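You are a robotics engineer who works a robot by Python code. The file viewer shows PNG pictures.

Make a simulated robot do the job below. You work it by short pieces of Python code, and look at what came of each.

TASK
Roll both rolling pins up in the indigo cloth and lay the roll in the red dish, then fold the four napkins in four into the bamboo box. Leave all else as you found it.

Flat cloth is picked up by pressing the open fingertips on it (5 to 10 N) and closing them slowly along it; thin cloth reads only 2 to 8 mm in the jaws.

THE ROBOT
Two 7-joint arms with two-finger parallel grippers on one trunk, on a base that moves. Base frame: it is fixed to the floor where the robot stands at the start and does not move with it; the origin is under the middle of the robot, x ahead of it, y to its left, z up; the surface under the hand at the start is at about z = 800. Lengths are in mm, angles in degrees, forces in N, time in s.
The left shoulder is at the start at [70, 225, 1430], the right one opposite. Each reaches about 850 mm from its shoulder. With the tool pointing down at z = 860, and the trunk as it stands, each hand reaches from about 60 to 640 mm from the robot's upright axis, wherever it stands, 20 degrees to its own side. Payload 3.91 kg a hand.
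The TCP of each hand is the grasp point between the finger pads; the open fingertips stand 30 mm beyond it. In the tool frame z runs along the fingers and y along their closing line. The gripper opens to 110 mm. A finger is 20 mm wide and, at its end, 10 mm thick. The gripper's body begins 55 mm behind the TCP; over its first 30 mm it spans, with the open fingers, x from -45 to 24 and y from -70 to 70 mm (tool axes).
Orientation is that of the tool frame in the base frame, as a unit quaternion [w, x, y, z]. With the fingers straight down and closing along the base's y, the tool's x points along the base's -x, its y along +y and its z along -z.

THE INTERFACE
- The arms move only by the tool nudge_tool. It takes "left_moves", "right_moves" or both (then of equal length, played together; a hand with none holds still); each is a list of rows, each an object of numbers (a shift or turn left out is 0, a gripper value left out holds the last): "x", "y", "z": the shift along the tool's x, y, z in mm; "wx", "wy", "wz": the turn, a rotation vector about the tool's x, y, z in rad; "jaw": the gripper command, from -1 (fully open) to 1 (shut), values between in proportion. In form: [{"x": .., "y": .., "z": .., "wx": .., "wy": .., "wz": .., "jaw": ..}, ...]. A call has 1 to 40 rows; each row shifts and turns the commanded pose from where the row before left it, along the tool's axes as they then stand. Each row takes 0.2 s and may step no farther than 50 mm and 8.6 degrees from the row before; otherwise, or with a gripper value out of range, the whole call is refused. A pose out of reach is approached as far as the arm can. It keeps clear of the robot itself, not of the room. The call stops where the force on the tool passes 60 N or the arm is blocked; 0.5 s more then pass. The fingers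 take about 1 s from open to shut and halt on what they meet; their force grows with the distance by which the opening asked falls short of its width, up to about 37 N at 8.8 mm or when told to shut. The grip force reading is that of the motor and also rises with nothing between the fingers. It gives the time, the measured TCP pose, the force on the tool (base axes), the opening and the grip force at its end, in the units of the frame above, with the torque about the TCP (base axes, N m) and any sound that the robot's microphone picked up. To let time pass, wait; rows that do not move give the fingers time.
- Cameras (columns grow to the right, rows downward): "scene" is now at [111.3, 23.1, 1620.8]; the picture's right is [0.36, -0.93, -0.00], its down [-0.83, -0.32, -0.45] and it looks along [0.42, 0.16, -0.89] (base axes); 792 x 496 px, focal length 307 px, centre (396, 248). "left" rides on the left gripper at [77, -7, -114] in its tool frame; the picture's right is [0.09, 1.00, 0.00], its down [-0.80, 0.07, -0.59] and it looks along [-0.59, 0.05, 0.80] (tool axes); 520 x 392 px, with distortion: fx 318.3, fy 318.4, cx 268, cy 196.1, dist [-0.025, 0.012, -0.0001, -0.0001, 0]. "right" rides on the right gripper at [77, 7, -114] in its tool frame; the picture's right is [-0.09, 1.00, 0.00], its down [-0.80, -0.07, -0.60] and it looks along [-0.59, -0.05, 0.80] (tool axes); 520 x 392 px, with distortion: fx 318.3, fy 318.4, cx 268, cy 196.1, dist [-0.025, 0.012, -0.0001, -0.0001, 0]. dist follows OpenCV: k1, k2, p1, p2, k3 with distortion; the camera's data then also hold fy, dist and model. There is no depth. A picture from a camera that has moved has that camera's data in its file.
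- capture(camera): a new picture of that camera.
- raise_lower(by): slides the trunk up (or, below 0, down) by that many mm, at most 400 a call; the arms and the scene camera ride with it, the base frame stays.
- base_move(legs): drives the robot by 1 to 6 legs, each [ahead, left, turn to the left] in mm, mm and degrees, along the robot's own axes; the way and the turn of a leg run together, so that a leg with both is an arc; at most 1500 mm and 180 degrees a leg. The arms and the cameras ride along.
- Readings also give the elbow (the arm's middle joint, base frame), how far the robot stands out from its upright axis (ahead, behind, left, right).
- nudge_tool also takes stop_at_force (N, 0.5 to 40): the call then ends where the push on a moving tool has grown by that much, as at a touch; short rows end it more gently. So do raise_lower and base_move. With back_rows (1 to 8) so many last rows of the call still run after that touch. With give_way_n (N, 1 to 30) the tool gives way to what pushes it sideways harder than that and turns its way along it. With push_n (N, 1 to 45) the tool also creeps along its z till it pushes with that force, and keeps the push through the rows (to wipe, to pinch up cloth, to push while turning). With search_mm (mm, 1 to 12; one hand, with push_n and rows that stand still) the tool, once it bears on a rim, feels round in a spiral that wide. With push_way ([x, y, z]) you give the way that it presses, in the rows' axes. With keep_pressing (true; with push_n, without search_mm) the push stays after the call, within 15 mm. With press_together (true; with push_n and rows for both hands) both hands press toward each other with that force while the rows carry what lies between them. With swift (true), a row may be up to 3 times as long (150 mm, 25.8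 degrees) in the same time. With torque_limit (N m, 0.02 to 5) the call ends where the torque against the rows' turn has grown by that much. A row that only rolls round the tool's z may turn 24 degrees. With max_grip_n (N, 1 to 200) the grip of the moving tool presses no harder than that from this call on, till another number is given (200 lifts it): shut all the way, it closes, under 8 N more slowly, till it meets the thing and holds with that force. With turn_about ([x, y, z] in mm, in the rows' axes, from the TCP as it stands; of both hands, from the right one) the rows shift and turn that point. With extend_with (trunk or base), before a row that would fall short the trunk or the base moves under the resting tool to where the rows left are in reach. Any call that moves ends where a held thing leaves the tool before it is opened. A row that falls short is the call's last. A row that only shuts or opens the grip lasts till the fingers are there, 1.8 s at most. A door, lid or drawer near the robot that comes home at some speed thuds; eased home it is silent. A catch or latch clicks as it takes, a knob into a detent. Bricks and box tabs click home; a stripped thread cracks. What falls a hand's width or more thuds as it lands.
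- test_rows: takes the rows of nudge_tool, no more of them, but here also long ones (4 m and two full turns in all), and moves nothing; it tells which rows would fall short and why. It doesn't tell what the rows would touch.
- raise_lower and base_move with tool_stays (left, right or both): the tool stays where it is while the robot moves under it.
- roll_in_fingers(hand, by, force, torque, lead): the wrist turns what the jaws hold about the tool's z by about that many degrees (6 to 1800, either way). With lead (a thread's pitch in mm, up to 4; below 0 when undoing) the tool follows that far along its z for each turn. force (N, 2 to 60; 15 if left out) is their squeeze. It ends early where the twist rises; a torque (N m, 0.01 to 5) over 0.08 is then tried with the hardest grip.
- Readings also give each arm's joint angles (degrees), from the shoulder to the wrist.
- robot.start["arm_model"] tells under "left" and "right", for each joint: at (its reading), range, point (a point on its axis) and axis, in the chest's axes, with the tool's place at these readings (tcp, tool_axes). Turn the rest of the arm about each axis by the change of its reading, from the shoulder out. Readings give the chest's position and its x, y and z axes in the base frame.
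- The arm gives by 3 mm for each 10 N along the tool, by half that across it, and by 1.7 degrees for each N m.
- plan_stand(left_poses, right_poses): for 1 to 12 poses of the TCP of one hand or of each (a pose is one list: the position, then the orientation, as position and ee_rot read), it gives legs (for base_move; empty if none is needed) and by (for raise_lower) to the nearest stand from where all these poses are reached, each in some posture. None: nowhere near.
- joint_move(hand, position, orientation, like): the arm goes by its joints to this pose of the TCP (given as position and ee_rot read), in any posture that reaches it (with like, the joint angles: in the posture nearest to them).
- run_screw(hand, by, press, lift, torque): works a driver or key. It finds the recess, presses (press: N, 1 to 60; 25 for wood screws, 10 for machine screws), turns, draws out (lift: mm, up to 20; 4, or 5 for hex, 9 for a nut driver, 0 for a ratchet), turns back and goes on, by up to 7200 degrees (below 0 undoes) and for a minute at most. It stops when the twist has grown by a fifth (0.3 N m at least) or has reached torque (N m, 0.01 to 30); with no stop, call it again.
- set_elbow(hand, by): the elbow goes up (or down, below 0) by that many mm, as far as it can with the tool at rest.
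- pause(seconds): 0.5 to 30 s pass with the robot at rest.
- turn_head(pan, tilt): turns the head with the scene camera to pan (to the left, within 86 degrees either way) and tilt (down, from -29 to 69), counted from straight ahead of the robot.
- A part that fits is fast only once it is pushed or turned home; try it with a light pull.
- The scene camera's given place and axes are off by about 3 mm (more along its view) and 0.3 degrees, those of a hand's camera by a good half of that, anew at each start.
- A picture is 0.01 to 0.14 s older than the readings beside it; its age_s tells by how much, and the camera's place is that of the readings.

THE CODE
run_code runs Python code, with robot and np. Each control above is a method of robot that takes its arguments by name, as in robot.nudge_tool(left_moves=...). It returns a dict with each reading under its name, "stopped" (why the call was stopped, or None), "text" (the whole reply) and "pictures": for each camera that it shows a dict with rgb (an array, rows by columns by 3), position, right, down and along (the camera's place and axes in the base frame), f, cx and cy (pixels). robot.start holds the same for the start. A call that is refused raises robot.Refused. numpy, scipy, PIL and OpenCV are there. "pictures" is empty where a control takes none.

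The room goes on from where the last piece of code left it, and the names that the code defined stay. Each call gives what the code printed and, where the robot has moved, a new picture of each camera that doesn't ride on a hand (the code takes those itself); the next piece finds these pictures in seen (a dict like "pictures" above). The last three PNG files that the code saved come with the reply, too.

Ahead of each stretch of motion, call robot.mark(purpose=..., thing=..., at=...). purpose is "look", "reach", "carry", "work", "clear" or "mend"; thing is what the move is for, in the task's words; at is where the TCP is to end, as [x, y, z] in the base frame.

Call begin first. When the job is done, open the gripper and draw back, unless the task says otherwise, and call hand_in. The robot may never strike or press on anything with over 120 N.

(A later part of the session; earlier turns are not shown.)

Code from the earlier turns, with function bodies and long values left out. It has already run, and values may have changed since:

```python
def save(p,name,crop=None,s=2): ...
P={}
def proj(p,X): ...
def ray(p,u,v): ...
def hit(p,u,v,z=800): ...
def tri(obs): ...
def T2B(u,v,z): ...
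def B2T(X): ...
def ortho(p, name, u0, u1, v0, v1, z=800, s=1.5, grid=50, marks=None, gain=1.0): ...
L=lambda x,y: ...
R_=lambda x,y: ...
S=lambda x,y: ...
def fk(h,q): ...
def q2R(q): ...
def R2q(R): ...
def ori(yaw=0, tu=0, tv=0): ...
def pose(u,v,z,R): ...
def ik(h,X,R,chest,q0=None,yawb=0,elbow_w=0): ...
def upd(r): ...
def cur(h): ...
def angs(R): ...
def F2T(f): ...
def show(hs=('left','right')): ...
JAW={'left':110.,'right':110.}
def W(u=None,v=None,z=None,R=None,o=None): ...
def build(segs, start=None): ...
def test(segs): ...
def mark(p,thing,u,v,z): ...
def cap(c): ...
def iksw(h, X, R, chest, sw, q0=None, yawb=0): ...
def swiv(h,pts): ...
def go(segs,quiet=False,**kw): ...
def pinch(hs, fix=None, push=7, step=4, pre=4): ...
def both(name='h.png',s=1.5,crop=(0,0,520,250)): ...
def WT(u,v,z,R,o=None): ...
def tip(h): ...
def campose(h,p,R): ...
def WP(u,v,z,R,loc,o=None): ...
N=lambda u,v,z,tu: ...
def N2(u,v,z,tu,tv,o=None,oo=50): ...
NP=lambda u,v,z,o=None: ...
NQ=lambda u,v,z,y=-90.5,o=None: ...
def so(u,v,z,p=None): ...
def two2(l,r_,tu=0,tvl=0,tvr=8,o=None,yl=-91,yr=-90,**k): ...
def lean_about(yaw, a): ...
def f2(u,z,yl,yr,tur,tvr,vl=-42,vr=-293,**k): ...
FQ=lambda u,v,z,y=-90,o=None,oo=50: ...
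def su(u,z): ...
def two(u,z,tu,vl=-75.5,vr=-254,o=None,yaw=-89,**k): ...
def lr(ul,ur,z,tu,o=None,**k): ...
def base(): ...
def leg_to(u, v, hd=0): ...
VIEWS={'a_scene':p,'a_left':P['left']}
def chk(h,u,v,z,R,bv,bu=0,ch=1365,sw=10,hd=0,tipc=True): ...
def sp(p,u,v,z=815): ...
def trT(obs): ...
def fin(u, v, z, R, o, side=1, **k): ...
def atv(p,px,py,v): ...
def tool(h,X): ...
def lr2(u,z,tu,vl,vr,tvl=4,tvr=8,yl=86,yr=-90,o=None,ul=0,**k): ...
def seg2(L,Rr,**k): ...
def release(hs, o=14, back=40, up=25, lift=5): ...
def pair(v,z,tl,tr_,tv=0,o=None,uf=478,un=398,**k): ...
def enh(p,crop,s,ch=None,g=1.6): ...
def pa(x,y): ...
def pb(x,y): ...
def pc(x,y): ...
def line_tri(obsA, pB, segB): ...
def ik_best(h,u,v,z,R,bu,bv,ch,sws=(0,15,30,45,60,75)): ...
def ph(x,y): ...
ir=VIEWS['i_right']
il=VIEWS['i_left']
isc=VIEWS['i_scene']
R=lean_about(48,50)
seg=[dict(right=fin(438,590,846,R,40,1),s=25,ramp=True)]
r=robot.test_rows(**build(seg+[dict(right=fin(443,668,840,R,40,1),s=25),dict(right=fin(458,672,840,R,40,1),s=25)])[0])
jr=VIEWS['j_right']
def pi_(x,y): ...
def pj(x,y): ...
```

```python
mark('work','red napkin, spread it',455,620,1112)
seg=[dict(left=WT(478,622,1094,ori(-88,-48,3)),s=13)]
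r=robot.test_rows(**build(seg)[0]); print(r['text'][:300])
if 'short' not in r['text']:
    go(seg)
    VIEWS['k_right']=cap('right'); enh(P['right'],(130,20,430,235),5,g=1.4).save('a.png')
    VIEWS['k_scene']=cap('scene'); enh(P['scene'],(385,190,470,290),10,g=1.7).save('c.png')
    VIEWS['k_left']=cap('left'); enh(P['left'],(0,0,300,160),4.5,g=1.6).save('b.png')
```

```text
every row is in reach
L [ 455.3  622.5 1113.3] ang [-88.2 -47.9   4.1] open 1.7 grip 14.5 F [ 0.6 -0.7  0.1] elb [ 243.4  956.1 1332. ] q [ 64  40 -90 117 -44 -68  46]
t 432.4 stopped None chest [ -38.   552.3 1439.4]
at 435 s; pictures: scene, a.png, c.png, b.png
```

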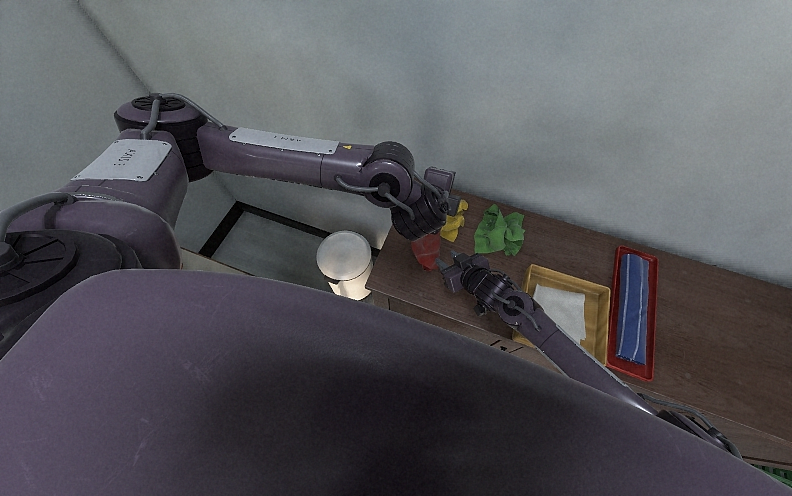

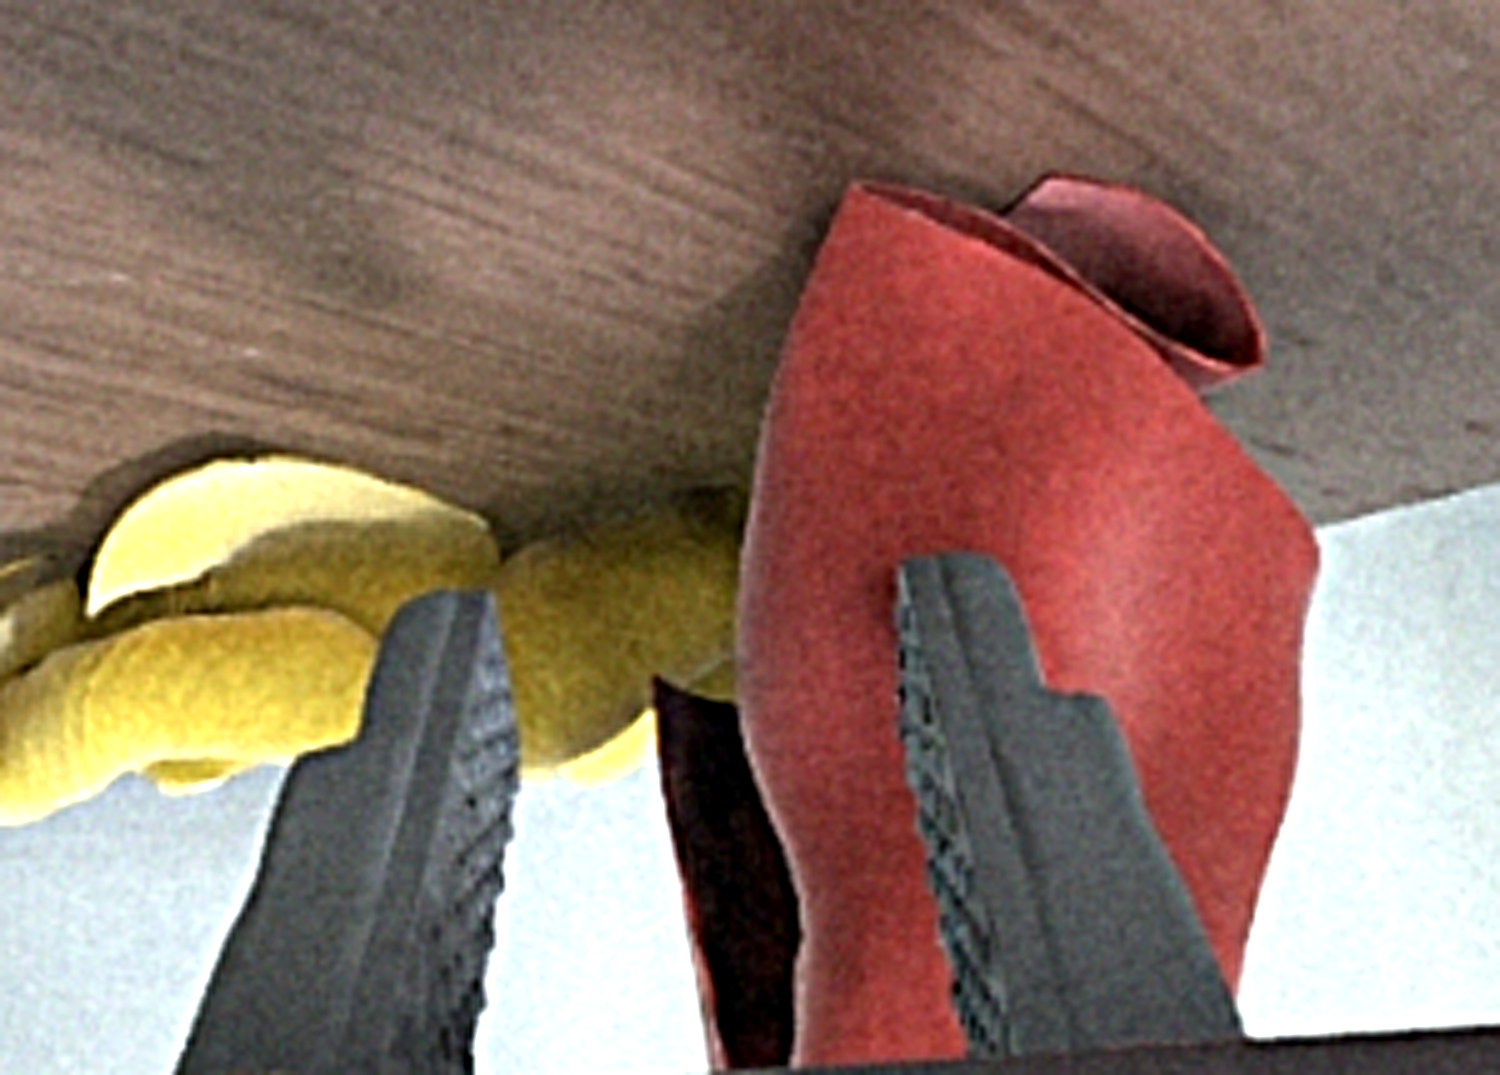

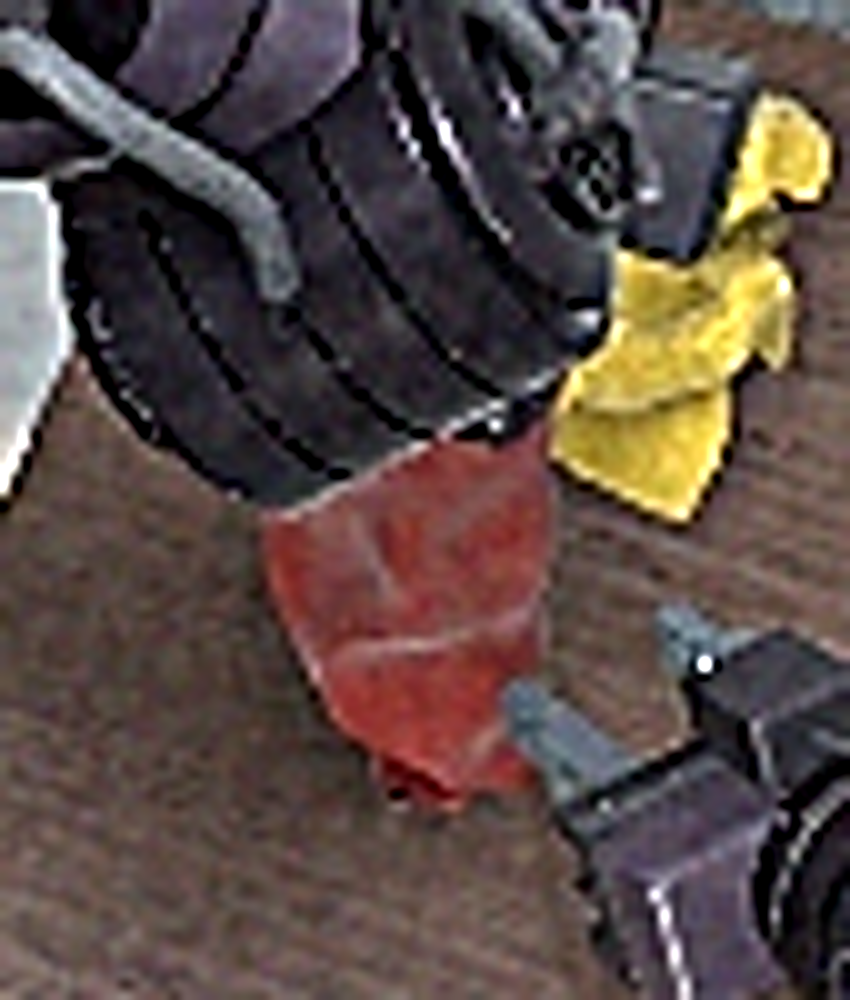

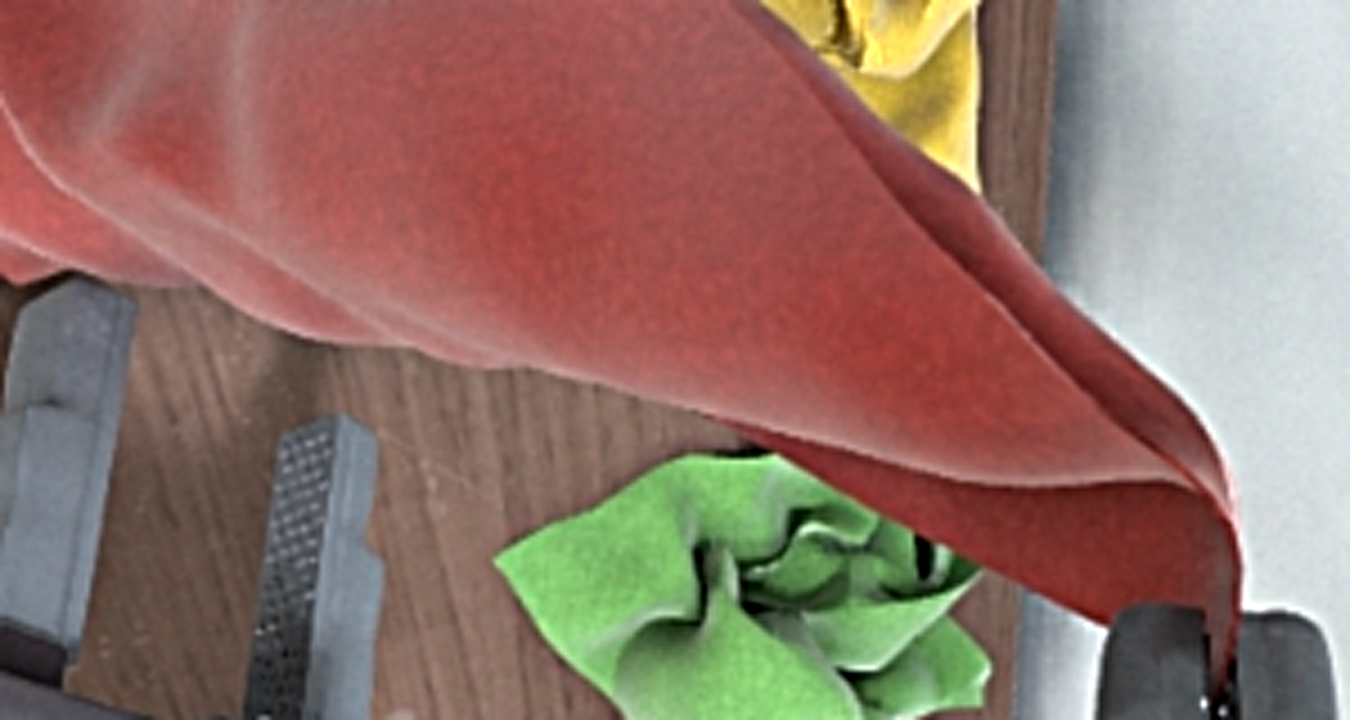

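```python
kr=VIEWS['k_right'];kl=VIEWS['k_left']
def pk(x,y): return (kr,130+x/5,20+y/5)
print('B by left line',line_tri(pk(655,678),kl,[(1000/4.5,570/4.5),(700/4.5,415/4.5)]))
print('edge higher',line_tri(pk(710,1060),kl,[(1000/4.5,570/4.5),(700/4.5,415/4.5)]))
o=B2T(kr['position']);d=B2T(ray(*pk(655,678)))
for t in(170,185,200,215,230):
    X=o+d*t; print(t,np.round(X),'dist to A',round(np.linalg.norm(X-tip('left'))),'tool',tool('right',X),'left px',np.round(proj(kl,T2B(*X))*4.5))
d=B2T(ray(*pk(740,650)))
for t in(170,185,200): print('wall',np.round(o+d*t),tool('right',o+d*t),np.round(proj(kl,T2B(*(o+d*t)))*4.5))
```

```text
B by left line [482.7 600.  841.5]
edge higher [481.5 604.1 889.6]
170 [461. 579. 848.] dist to A 250 tool [-5.4 -4.2 34.3] left px [242. 347.]
185 [471. 589. 845.] dist to A 251 tool [-12.6  -5.1  47.4] left px [278. 284.]
200 [482. 599. 842.] dist to A 252 tool [-19.9  -6.1  60.4] left px [313. 222.]
215 [492. 609. 839.] dist to A 255 tool [-27.2  -7.1  73.5] left px [349. 160.]
230 [503. 620. 836.] dist to A 258 tool [-34.4  -8.1  86.6] left px [384.  99.]
wall [454. 585. 845.] [-3.6  5.  35.7] [191. 318.]
wall [464. 596. 842.] [-10.7   4.9  48.9] [223. 251.]
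wall [474. 606. 839.] [-17.8   4.7  62.1] [256. 185.]
at 435 s; pictures: none, as the robot has not moved
```

```python
mark('reach','red napkin, second corner',482,595,857)
R=lean_about(62,52)
seg=[dict(right=fin(451,573,844,lean_about(55,51),30,1),n=2,ramp=True),dict(right=fin(468,579,840,R,22,1),n=2,ramp=True),dict(right=fin(488.5,617.3,837.5,R,22,1),s=9)]
r=robot.test_rows(**build(seg)[0]); print(r['text'][:300])
if 'short' not in r['text']:
    go(seg); RR=R
    cap('right'); enh(P['right'],(170,40,390,235),6,g=1.4).save('a.png')
    cap('left'); enh(P['left'],(0,0,300,160),4.5,g=1.6).save('b.png')
```

```text
every row is in reach
R [486.7 591.9 855.2] ang [ 61.9 -31.  -48.6] open 21.8 grip 0.0 F [-0.8  1.8 -2.2] elb [ 191.9  283.5 1193. ] q [ 32  12 -68  46 -20   7  26]
t 437.3 stopped None chest [ -37.7  553.1 1439.4]
at 437 s; pictures: scene, a.png, b.png
```

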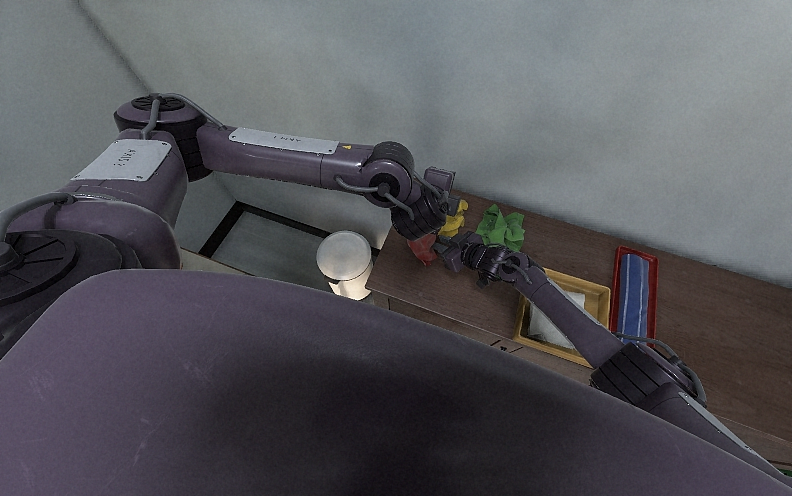

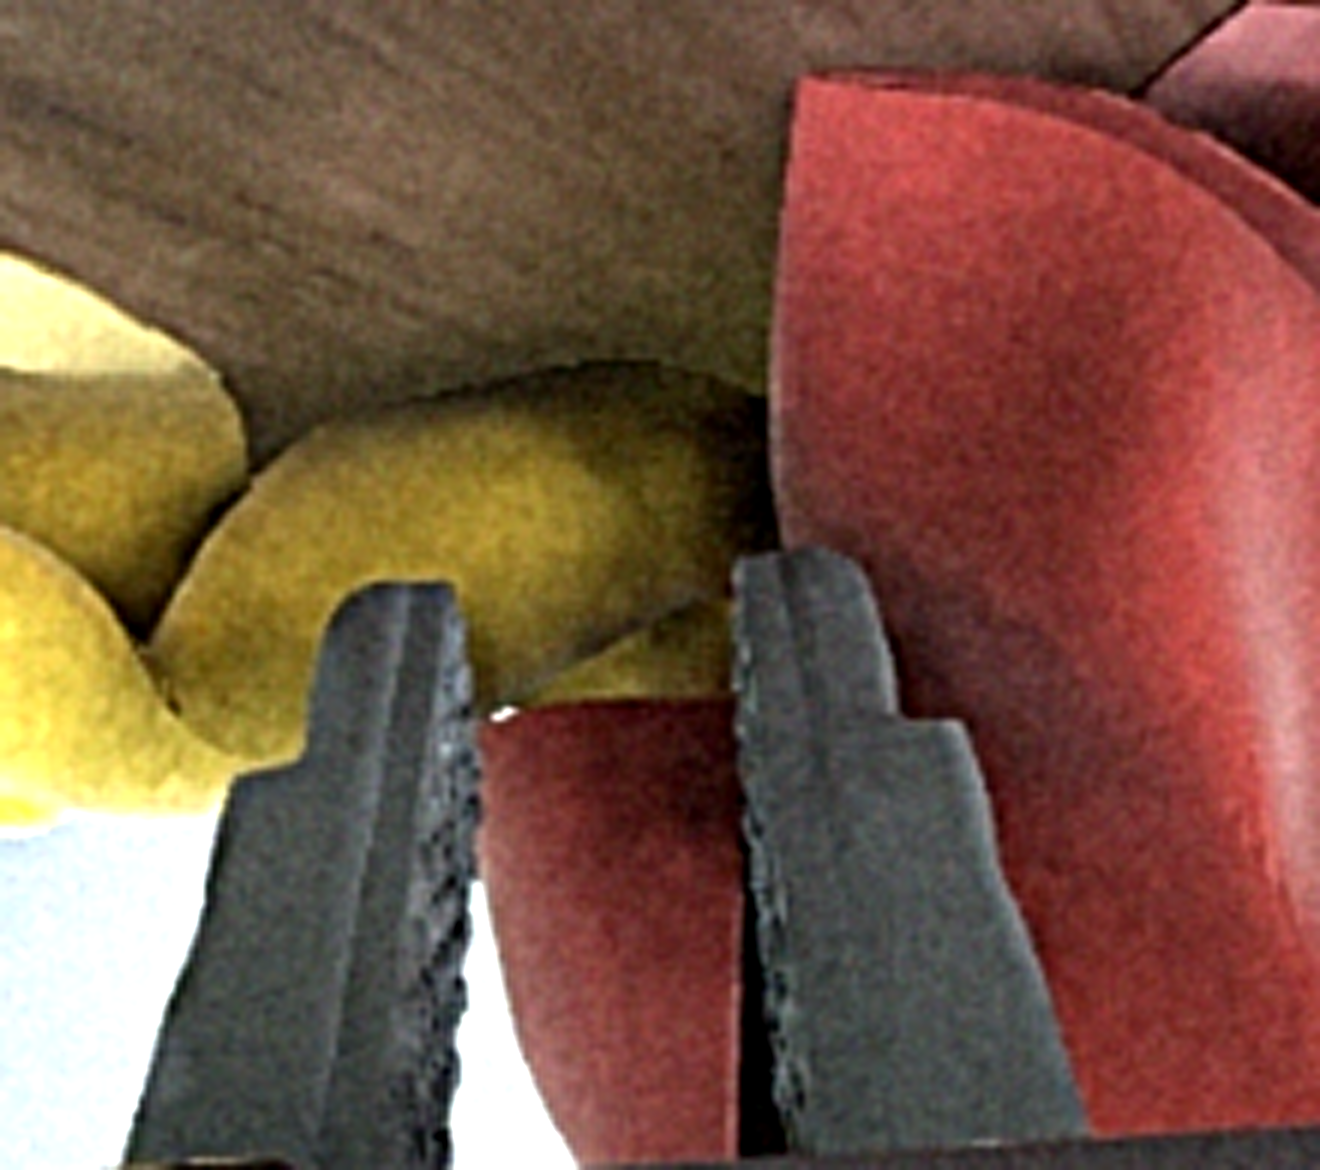

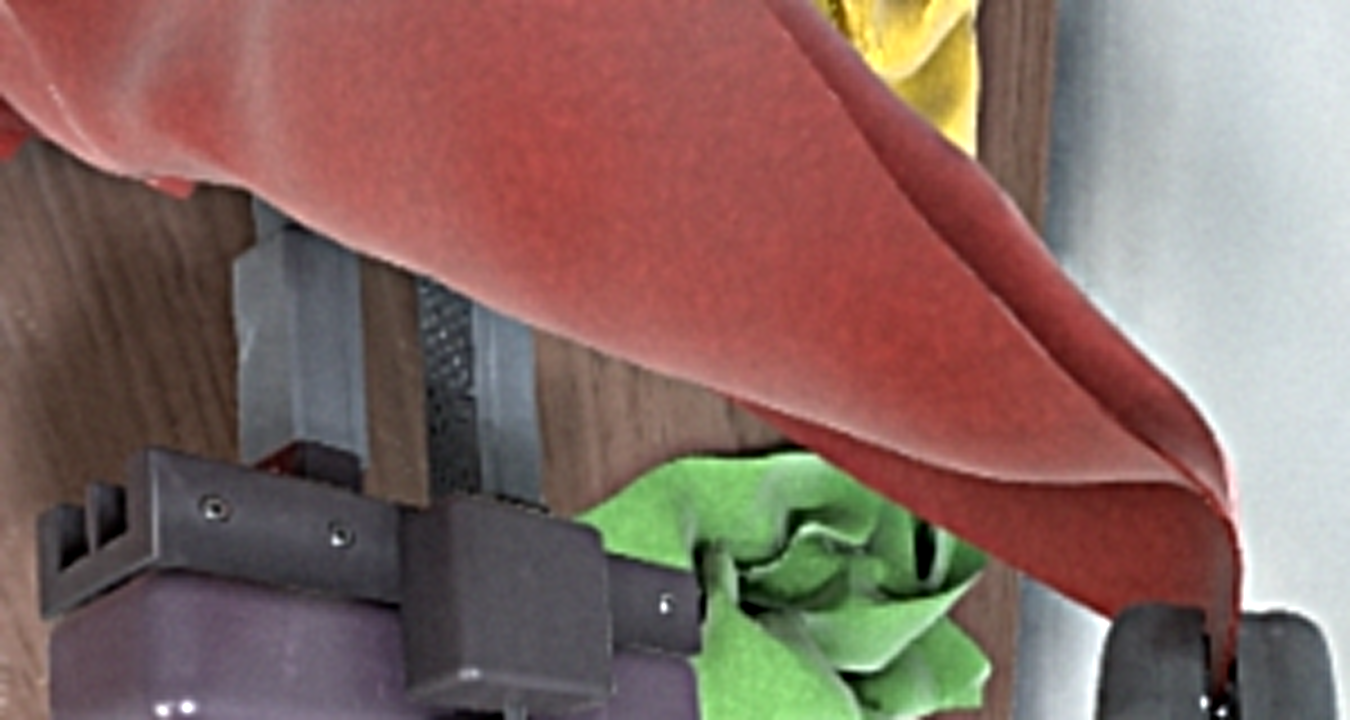

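```python
mr=P['right'];A_=tip('left');print(A_)
def on_sphere(p,x,y,A,L):
    o=B2T(p['position']);d=B2T(ray(p,x,y));ts=np.arange(100,320,1.);D=np.array([np.linalg.norm(o+d*t-A) for t in ts]);return o,d,ts,D
for nm,(x,y) in dict(B=(738,700),fold=(482,722)).items():
    o,d,ts,D=on_sphere(mr,170+x/6,40+y/6,A_,254)
    print(nm,[(int(t),tuple(np.round(o+d*t)),round(D[int(t-100)],1),tuple(np.round(tool('right',o+d*t)))) for t in(165,180,195,210,225)])
print('edge px up',[tuple(np.round(tool('right',B2T(mr['position'])+B2T(ray(mr,170+738/6,40+1100/6))*t))) for t in(170,200)])
p=cap('scene');enh(p,(395,215,475,285),12,g=1.7).save('c.png')
```

```text
[ 477.7  621.6 1093.6]
B [(165, (np.float64(488.0), np.float64(620.0), np.float64(841.0)), np.float64(253.1), (np.float64(-4.0), np.float64(12.0), np.float64(29.0))), (180, (np.float64(495.0), np.float64(634.0), np.float64(839.0)), np.float64(255.8), (np.float64(-12.0), np.float64(13.0), np.float64(42.0))), (195, (np.float64(501.0), np.float64(647.0), np.float64(836.0)), np.float64(259.4), (np.float64(-19.0), np.float64(13.0), np.float64(55.0))), (210, (np.float64(508.0), np.float64(660.0), np.float64(834.0)), np.float64(263.8), (np.float64(-27.0), np.float64(14.0), np.float64(68.0))), (225, (np.float64(514.0), np.float64(674.0), np.float64(832.0)), np.float64(269.0), (np.float64(-34.0), np.float64(14.0), np.float64(81.0)))]
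fold [(165, (np.float64(507.0), np.float64(609.0), np.float64(841.0)), np.float64(254.6), (np.float64(-4.0), np.float64(-10.0), np.float64(28.0))), (180, (np.float64(515.0), np.float64(622.0), np.float64(839.0)), np.float64(257.5), (np.float64(-12.0), np.float64(-11.0), np.float64(41.0))), (195, (np.float64(524.0), np.float64(634.0), np.float64(837.0)), np.float64(261.2), (np.float64(-19.0), np.float64(-13.0), np.float64(54.0))), (210, (np.float64(532.0), np.float64(646.0), np.float64(835.0)), np.float64(265.7), (np.float64(-26.0), np.float64(-14.0), np.float64(67.0))), (225, (np.float64(540.0), np.float64(659.0), np.float64(833.0)), np.float64(271.0), (np.float64(-34.0), np.float64(-16.0), np.float64(80.0)))]
edge px up [(np.float64(-36.0), np.float64(10.0), np.float64(13.0)), (np.float64(-55.0), np.float64(10.0), np.float64(36.0))]
at 437 s; pictures: c.png
```

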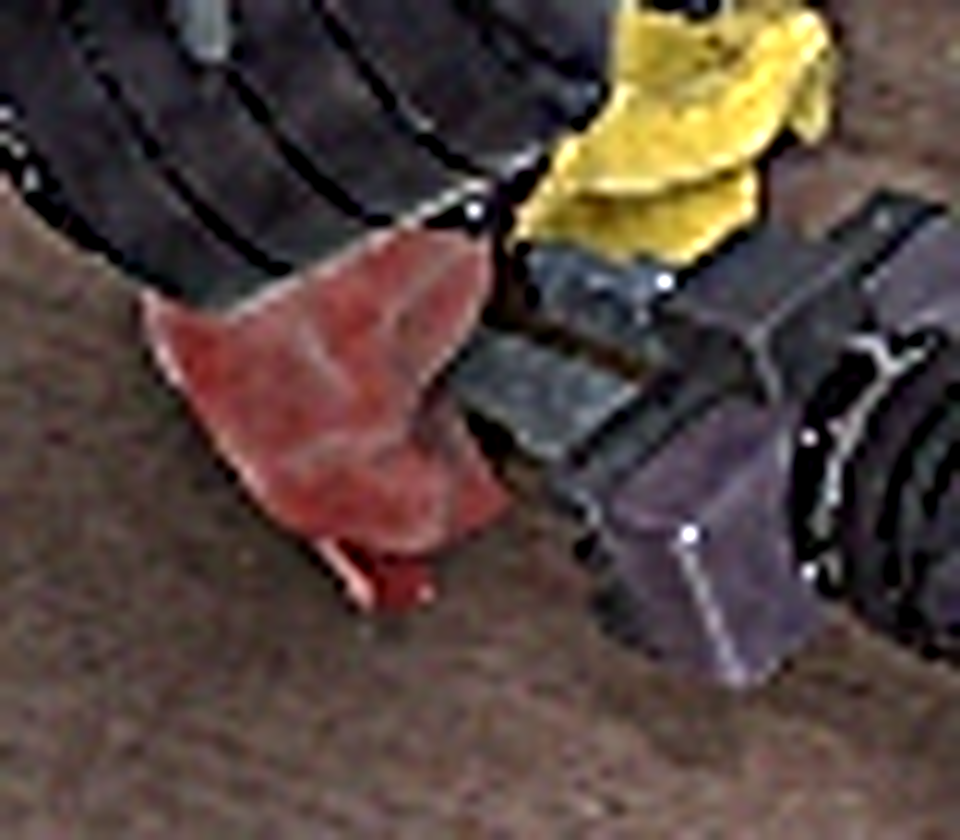

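```python
R=lean_about(50,52)
seg=[dict(right=fin(482,620,839,lean_about(58,52),32,1),n=2,ramp=True),dict(right=fin(491,641,837,R,46,1),n=3,ramp=True)]
r=robot.test_rows(**build(seg)[0]); print(r['text'][:300])
if 'short' not in r['text']:
    go(seg); RR=R
    cap('right'); enh(P['right'],(170,40,390,235),6,g=1.4).save('a.png')
    p=cap('scene');enh(p,(395,215,475,285),12,g=1.7).save('c.png')
```

```text
every row is in reach
R [493.2 607.4 855.7] ang [ 49.9 -39.2 -44.5] open 46.5 grip 0.1 F [-0.2 -0.7  0.3] elb [ 170.6  296.  1178. ] q [ 27   9 -64  50 -10  -2  29]
t 438.8 stopped None chest [ -38.   553.4 1439.5]
at 439 s; pictures: scene, a.png, c.png
```

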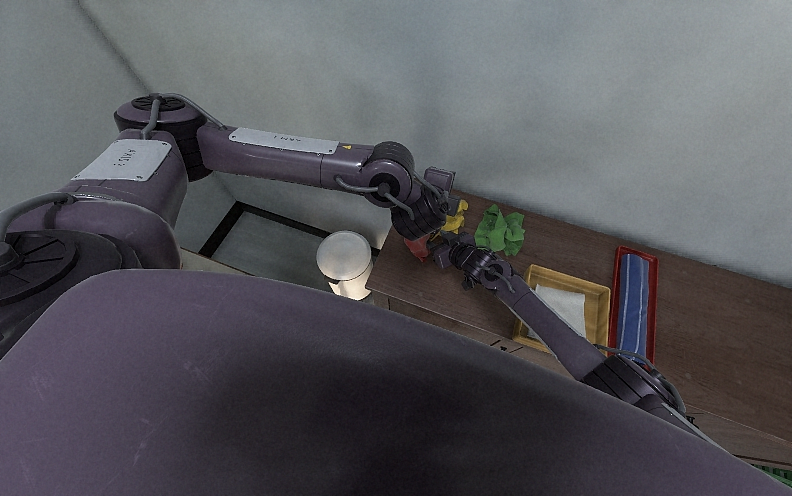

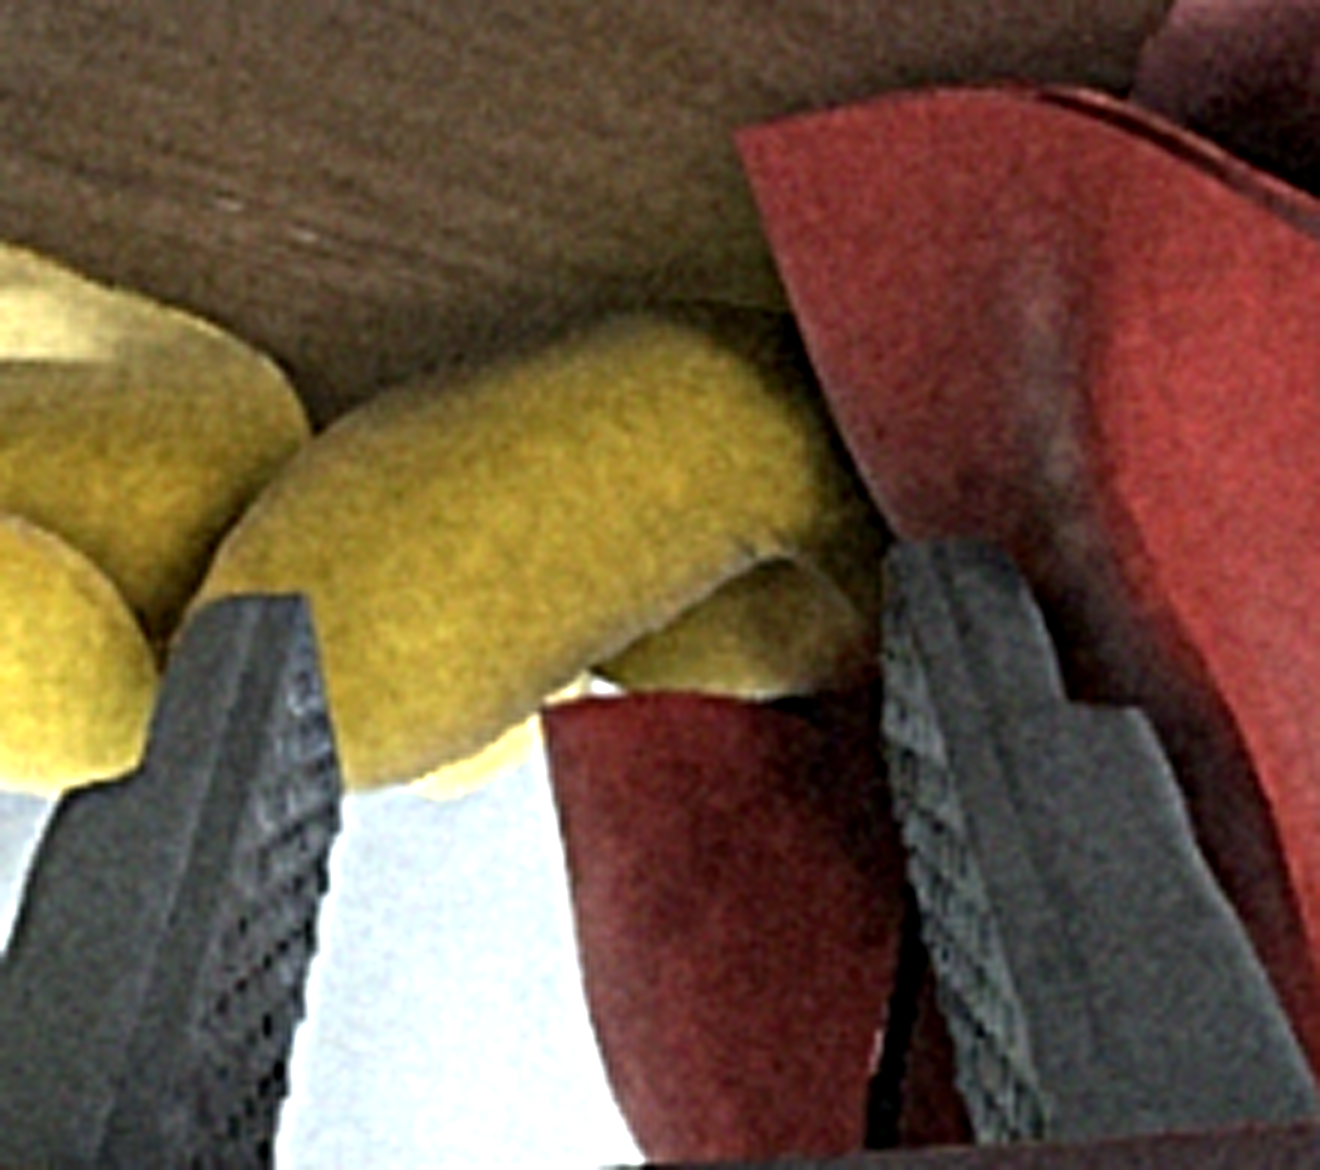

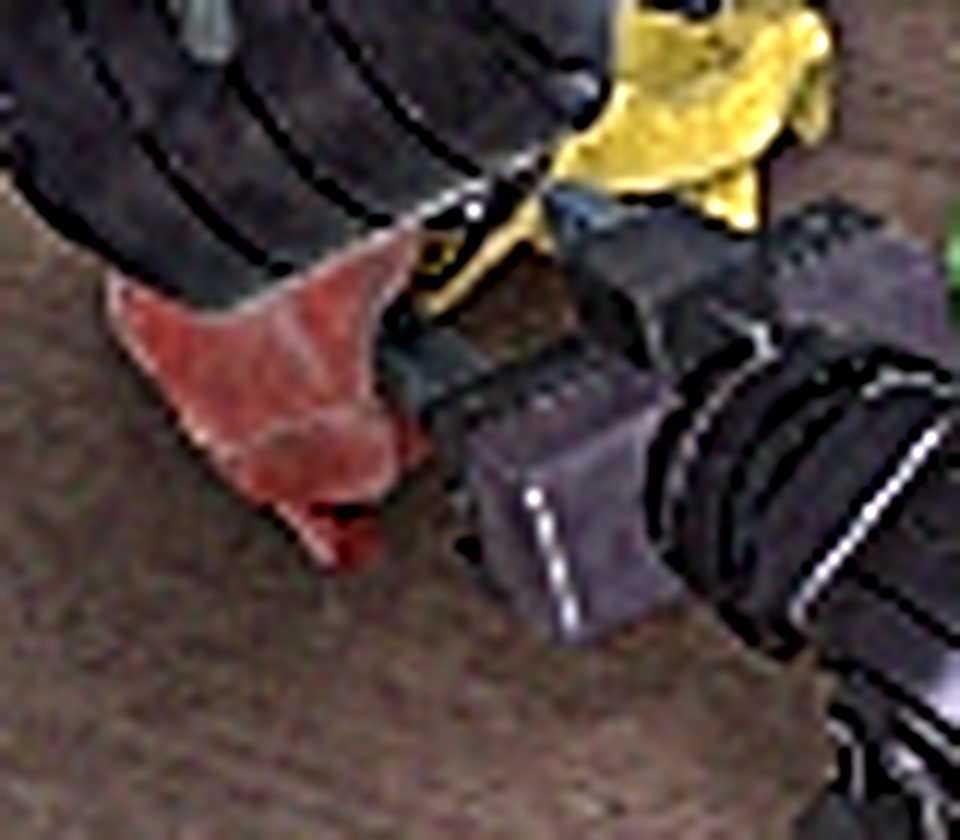

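```python
mark('mend','red napkin, edge to the second corner',450,570,1000)
R=lean_about(55,62)
seg=[dict(right=WT(465,578,850,lean_about(52,54),40),s=25),dict(right=WT(448,562,920,lean_about(54,58),34),s=30),dict(right=WT(445,562,985,R,30),s=30)]
r=robot.test_rows(**build(seg)[0]); print(r['text'][:300])
if 'short' not in r['text']:
    go(seg); RR=R
    VIEWS['m_right']=cap('right'); enh(P['right'],(130,0,430,235),4.5,g=1.3).save('a.png')
    VIEWS['m_left']=cap('left'); enh(P['left'],(0,0,300,200),4.5,g=1.6).save('b.png')
```

```text
every row is in reach
R [429.  540.4 999.1] ang [ 55.1 -47.5 -57.1] open 30.4 grip 0.1 F [-0.6  1.5 -0.6] elb [ 106.7  148.6 1212. ] q [ 17  40 -58  97 -11  -6  34]
t 441.5 stopped None chest [ -38.3  552.3 1439.6]
at 442 s; pictures: scene, a.png, b.png
```

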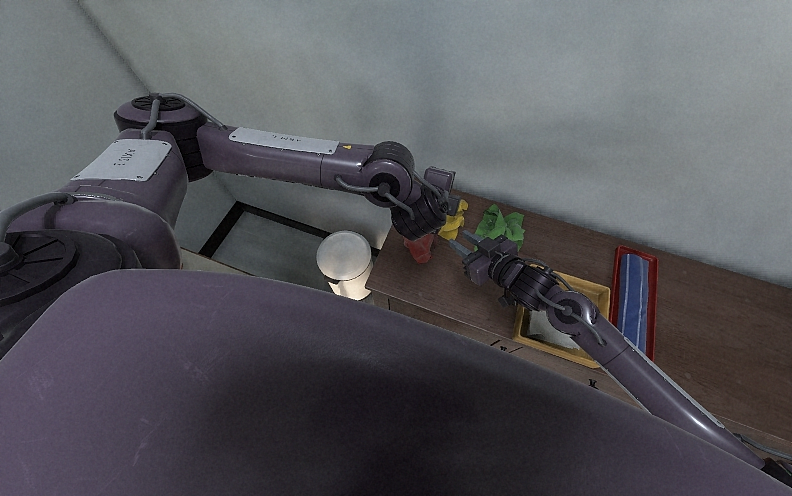

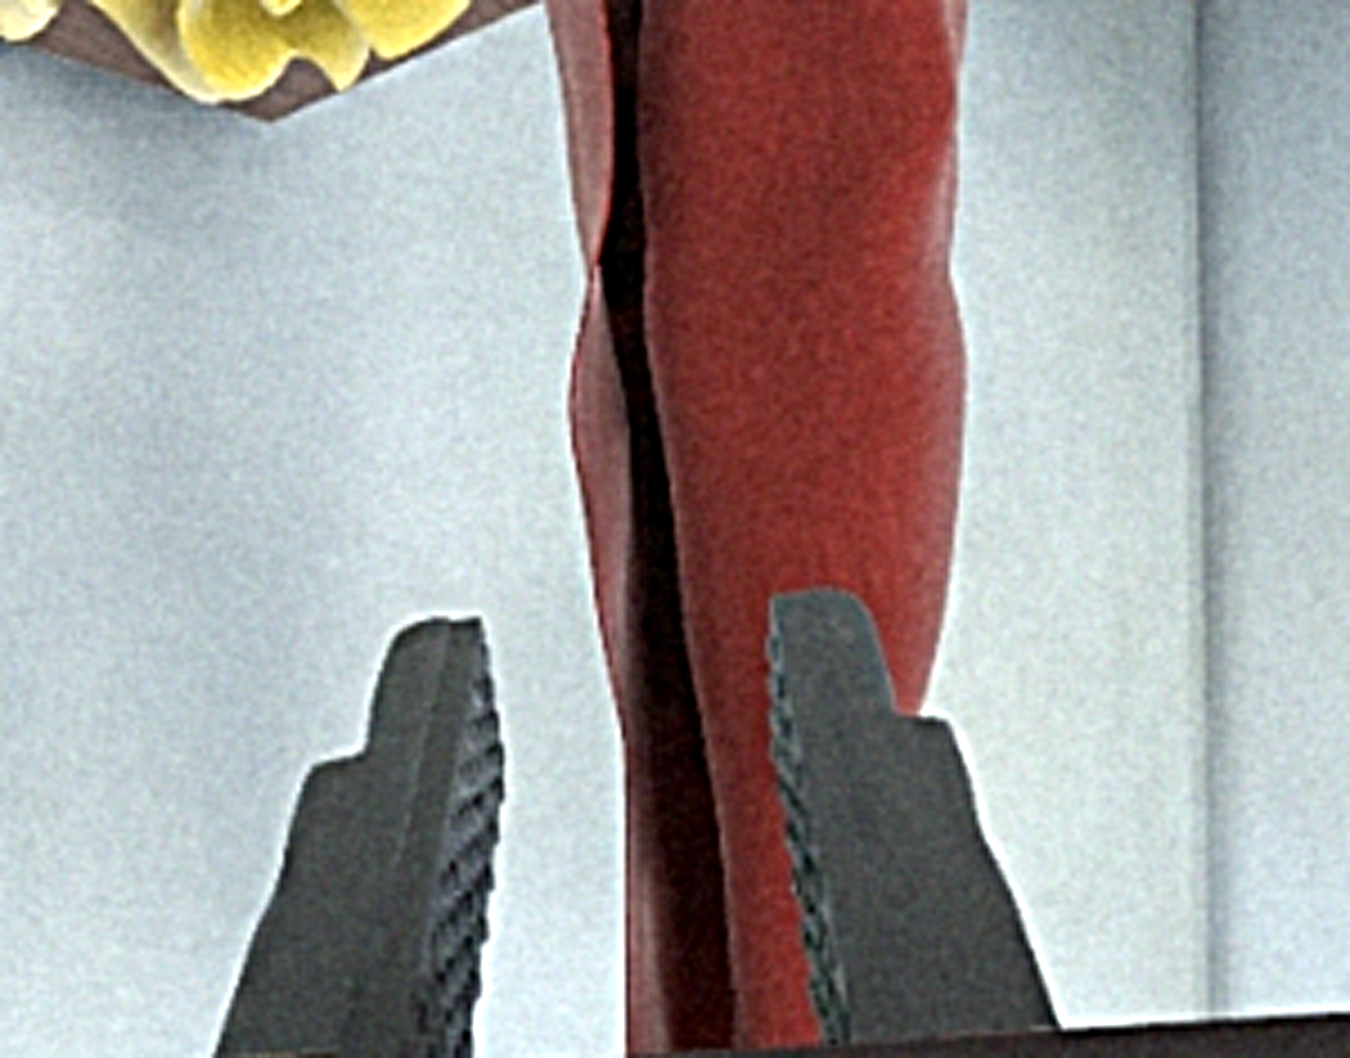

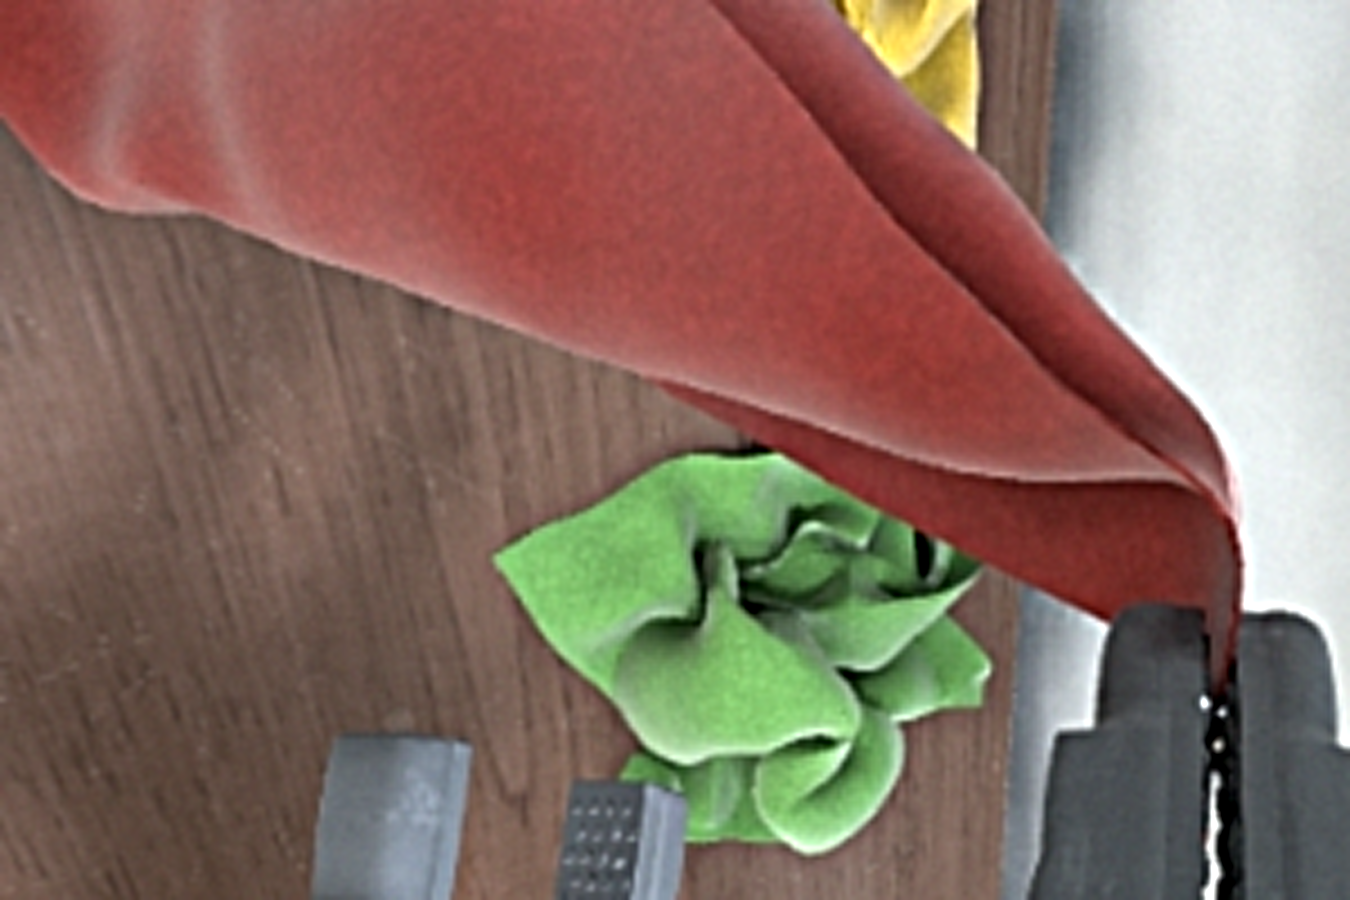

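```python
import datetime, inspect
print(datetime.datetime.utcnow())
show()
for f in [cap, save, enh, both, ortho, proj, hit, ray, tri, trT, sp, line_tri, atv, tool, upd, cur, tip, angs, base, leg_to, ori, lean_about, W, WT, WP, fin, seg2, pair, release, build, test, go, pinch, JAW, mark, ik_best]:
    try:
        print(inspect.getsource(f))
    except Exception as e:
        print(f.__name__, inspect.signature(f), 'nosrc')
```

```text
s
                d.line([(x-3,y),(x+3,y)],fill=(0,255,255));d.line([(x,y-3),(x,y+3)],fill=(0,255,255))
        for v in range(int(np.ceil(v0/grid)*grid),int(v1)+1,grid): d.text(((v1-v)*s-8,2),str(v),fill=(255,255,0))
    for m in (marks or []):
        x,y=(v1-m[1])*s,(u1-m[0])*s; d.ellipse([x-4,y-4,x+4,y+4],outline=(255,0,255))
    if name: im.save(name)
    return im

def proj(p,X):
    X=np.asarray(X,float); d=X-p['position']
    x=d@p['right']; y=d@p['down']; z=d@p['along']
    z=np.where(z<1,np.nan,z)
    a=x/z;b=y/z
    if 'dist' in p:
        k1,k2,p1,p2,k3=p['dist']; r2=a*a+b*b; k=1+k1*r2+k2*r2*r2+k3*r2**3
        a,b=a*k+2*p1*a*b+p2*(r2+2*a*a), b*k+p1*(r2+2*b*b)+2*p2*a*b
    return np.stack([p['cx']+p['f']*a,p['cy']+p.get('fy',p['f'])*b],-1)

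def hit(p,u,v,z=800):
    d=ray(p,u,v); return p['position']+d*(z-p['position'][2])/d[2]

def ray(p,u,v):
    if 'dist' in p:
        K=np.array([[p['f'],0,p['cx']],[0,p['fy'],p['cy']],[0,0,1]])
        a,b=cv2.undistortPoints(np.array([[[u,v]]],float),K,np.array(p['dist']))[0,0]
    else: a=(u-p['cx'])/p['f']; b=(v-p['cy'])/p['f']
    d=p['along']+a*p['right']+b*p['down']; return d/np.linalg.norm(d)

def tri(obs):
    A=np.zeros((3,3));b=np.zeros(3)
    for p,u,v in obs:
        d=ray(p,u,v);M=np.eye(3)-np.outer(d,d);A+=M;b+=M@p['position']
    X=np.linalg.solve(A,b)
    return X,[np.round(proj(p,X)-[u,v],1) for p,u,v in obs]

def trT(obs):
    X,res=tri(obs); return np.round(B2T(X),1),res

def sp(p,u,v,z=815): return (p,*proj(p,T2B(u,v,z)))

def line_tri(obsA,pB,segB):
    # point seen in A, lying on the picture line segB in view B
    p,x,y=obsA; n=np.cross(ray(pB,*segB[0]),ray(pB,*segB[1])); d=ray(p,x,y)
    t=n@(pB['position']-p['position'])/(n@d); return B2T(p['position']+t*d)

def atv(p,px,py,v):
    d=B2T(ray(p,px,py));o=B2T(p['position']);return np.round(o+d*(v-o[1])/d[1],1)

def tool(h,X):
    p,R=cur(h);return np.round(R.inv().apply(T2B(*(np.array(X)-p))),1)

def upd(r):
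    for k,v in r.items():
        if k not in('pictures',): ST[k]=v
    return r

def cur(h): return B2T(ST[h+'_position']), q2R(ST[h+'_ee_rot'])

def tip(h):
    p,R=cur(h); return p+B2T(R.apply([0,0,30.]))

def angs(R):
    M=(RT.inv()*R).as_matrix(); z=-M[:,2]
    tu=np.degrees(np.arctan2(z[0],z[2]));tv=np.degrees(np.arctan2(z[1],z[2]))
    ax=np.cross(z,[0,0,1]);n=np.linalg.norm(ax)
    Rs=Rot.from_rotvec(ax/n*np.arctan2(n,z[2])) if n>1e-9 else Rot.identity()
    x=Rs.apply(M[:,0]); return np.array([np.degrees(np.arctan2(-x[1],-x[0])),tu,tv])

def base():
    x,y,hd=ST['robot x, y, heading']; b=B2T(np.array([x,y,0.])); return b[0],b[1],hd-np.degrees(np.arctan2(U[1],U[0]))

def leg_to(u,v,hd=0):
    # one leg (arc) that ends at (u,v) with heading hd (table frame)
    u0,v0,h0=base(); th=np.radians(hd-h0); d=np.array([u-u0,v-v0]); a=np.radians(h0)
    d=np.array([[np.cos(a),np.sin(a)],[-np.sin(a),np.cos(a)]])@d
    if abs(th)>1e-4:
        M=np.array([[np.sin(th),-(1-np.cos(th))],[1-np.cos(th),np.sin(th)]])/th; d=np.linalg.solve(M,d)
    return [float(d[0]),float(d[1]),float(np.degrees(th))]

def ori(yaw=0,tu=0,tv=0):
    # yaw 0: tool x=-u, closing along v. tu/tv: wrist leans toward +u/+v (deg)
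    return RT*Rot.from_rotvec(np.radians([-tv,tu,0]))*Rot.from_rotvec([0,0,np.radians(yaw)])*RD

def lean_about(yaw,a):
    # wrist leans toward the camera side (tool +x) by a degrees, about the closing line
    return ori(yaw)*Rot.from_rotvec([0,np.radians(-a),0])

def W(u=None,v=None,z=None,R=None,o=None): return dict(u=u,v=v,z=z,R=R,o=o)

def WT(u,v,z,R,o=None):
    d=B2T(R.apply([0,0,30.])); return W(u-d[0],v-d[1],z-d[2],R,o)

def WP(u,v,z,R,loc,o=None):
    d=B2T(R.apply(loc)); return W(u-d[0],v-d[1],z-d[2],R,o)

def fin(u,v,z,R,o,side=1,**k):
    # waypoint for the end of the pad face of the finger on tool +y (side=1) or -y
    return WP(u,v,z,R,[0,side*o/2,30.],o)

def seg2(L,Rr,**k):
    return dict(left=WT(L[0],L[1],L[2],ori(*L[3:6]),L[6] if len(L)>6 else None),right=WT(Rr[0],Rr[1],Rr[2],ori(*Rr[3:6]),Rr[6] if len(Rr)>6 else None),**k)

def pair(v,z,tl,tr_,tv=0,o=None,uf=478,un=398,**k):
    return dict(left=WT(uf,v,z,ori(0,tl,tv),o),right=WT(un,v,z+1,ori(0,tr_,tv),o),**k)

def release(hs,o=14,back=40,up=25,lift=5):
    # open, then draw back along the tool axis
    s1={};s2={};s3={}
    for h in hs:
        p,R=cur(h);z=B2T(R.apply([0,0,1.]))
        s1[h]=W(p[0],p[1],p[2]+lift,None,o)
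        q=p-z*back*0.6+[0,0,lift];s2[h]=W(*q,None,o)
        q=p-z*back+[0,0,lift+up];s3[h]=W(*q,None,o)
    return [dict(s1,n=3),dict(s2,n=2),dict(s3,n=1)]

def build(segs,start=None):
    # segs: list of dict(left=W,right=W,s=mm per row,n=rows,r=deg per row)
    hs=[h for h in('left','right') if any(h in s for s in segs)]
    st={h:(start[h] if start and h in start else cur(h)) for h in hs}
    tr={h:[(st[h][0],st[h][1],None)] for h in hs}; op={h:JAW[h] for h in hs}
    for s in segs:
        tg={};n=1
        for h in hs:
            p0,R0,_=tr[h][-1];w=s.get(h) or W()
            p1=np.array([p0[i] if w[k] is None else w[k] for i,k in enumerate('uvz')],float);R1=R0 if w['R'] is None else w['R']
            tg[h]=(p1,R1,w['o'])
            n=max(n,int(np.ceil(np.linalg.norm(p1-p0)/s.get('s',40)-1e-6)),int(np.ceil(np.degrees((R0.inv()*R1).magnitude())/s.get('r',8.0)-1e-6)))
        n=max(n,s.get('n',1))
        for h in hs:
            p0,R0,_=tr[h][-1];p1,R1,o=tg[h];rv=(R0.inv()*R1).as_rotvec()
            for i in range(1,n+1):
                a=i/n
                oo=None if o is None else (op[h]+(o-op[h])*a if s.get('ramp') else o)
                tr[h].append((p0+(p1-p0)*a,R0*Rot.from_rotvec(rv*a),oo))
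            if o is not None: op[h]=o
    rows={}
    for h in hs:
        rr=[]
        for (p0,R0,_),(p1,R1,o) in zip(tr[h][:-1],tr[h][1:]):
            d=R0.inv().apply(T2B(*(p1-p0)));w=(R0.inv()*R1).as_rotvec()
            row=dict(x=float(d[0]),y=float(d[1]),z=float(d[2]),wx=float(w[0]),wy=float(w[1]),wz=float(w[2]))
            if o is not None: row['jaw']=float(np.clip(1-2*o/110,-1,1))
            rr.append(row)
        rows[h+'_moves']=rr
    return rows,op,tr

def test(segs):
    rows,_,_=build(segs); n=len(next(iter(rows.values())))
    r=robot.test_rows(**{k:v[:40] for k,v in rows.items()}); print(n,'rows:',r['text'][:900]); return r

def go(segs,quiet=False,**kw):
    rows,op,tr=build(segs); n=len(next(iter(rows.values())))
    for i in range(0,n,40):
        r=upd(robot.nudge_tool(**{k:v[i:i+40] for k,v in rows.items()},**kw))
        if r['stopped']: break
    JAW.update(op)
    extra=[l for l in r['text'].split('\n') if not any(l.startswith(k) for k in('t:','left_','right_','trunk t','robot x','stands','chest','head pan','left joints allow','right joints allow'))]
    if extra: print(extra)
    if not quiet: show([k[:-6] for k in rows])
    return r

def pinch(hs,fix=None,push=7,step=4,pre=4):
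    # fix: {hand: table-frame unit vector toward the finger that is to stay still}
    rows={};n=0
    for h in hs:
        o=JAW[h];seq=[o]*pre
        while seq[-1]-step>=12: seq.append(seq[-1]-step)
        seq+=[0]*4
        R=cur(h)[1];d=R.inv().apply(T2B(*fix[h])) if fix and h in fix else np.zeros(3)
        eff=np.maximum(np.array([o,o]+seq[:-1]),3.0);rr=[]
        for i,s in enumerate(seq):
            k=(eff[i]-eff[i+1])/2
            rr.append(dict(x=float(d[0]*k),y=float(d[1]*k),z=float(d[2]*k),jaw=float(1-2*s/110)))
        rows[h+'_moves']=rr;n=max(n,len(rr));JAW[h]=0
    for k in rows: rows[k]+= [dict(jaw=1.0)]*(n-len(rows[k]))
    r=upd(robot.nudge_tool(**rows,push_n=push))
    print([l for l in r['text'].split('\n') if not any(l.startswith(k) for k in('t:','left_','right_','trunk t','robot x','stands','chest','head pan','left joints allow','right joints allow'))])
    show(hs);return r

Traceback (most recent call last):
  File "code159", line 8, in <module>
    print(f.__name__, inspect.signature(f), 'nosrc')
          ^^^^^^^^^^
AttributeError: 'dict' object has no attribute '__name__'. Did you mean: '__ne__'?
at 442 s; pictures: none, as the robot has not moved
```

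```python
show(); print(JAW)
for c in ('scene','left','right'): cap(c)
enh(P['right'],(0,0,520,392),2.4).save('a.png')
enh(P['left'],(0,0,520,392),2.4).save('b.png')
enh(P['scene'],(0,0,792,496),1.7).save('c.png')
```

```text
L [ 455.5  622.5 1113.7] ang [-88.2 -47.9   4.1] open 1.7 grip 14.5 F [ 1.1 -0.2  0.4] elb [ 243.4  956.1 1332. ] q [ 64  40 -90 117 -44 -68  46]
R [429.  540.4 999.1] ang [ 55.1 -47.5 -57.1] open 30.4 grip 0.1 F [-0.6  1.5 -0.6] elb [ 106.7  148.6 1212. ] q [ 17  40 -58  97 -11  -6  34]
t 441.5 stopped None chest [ -38.3  552.3 1439.6]
{'left': 0, 'right': 30}
at 442 s; pictures: a.png, b.png, c.png
```

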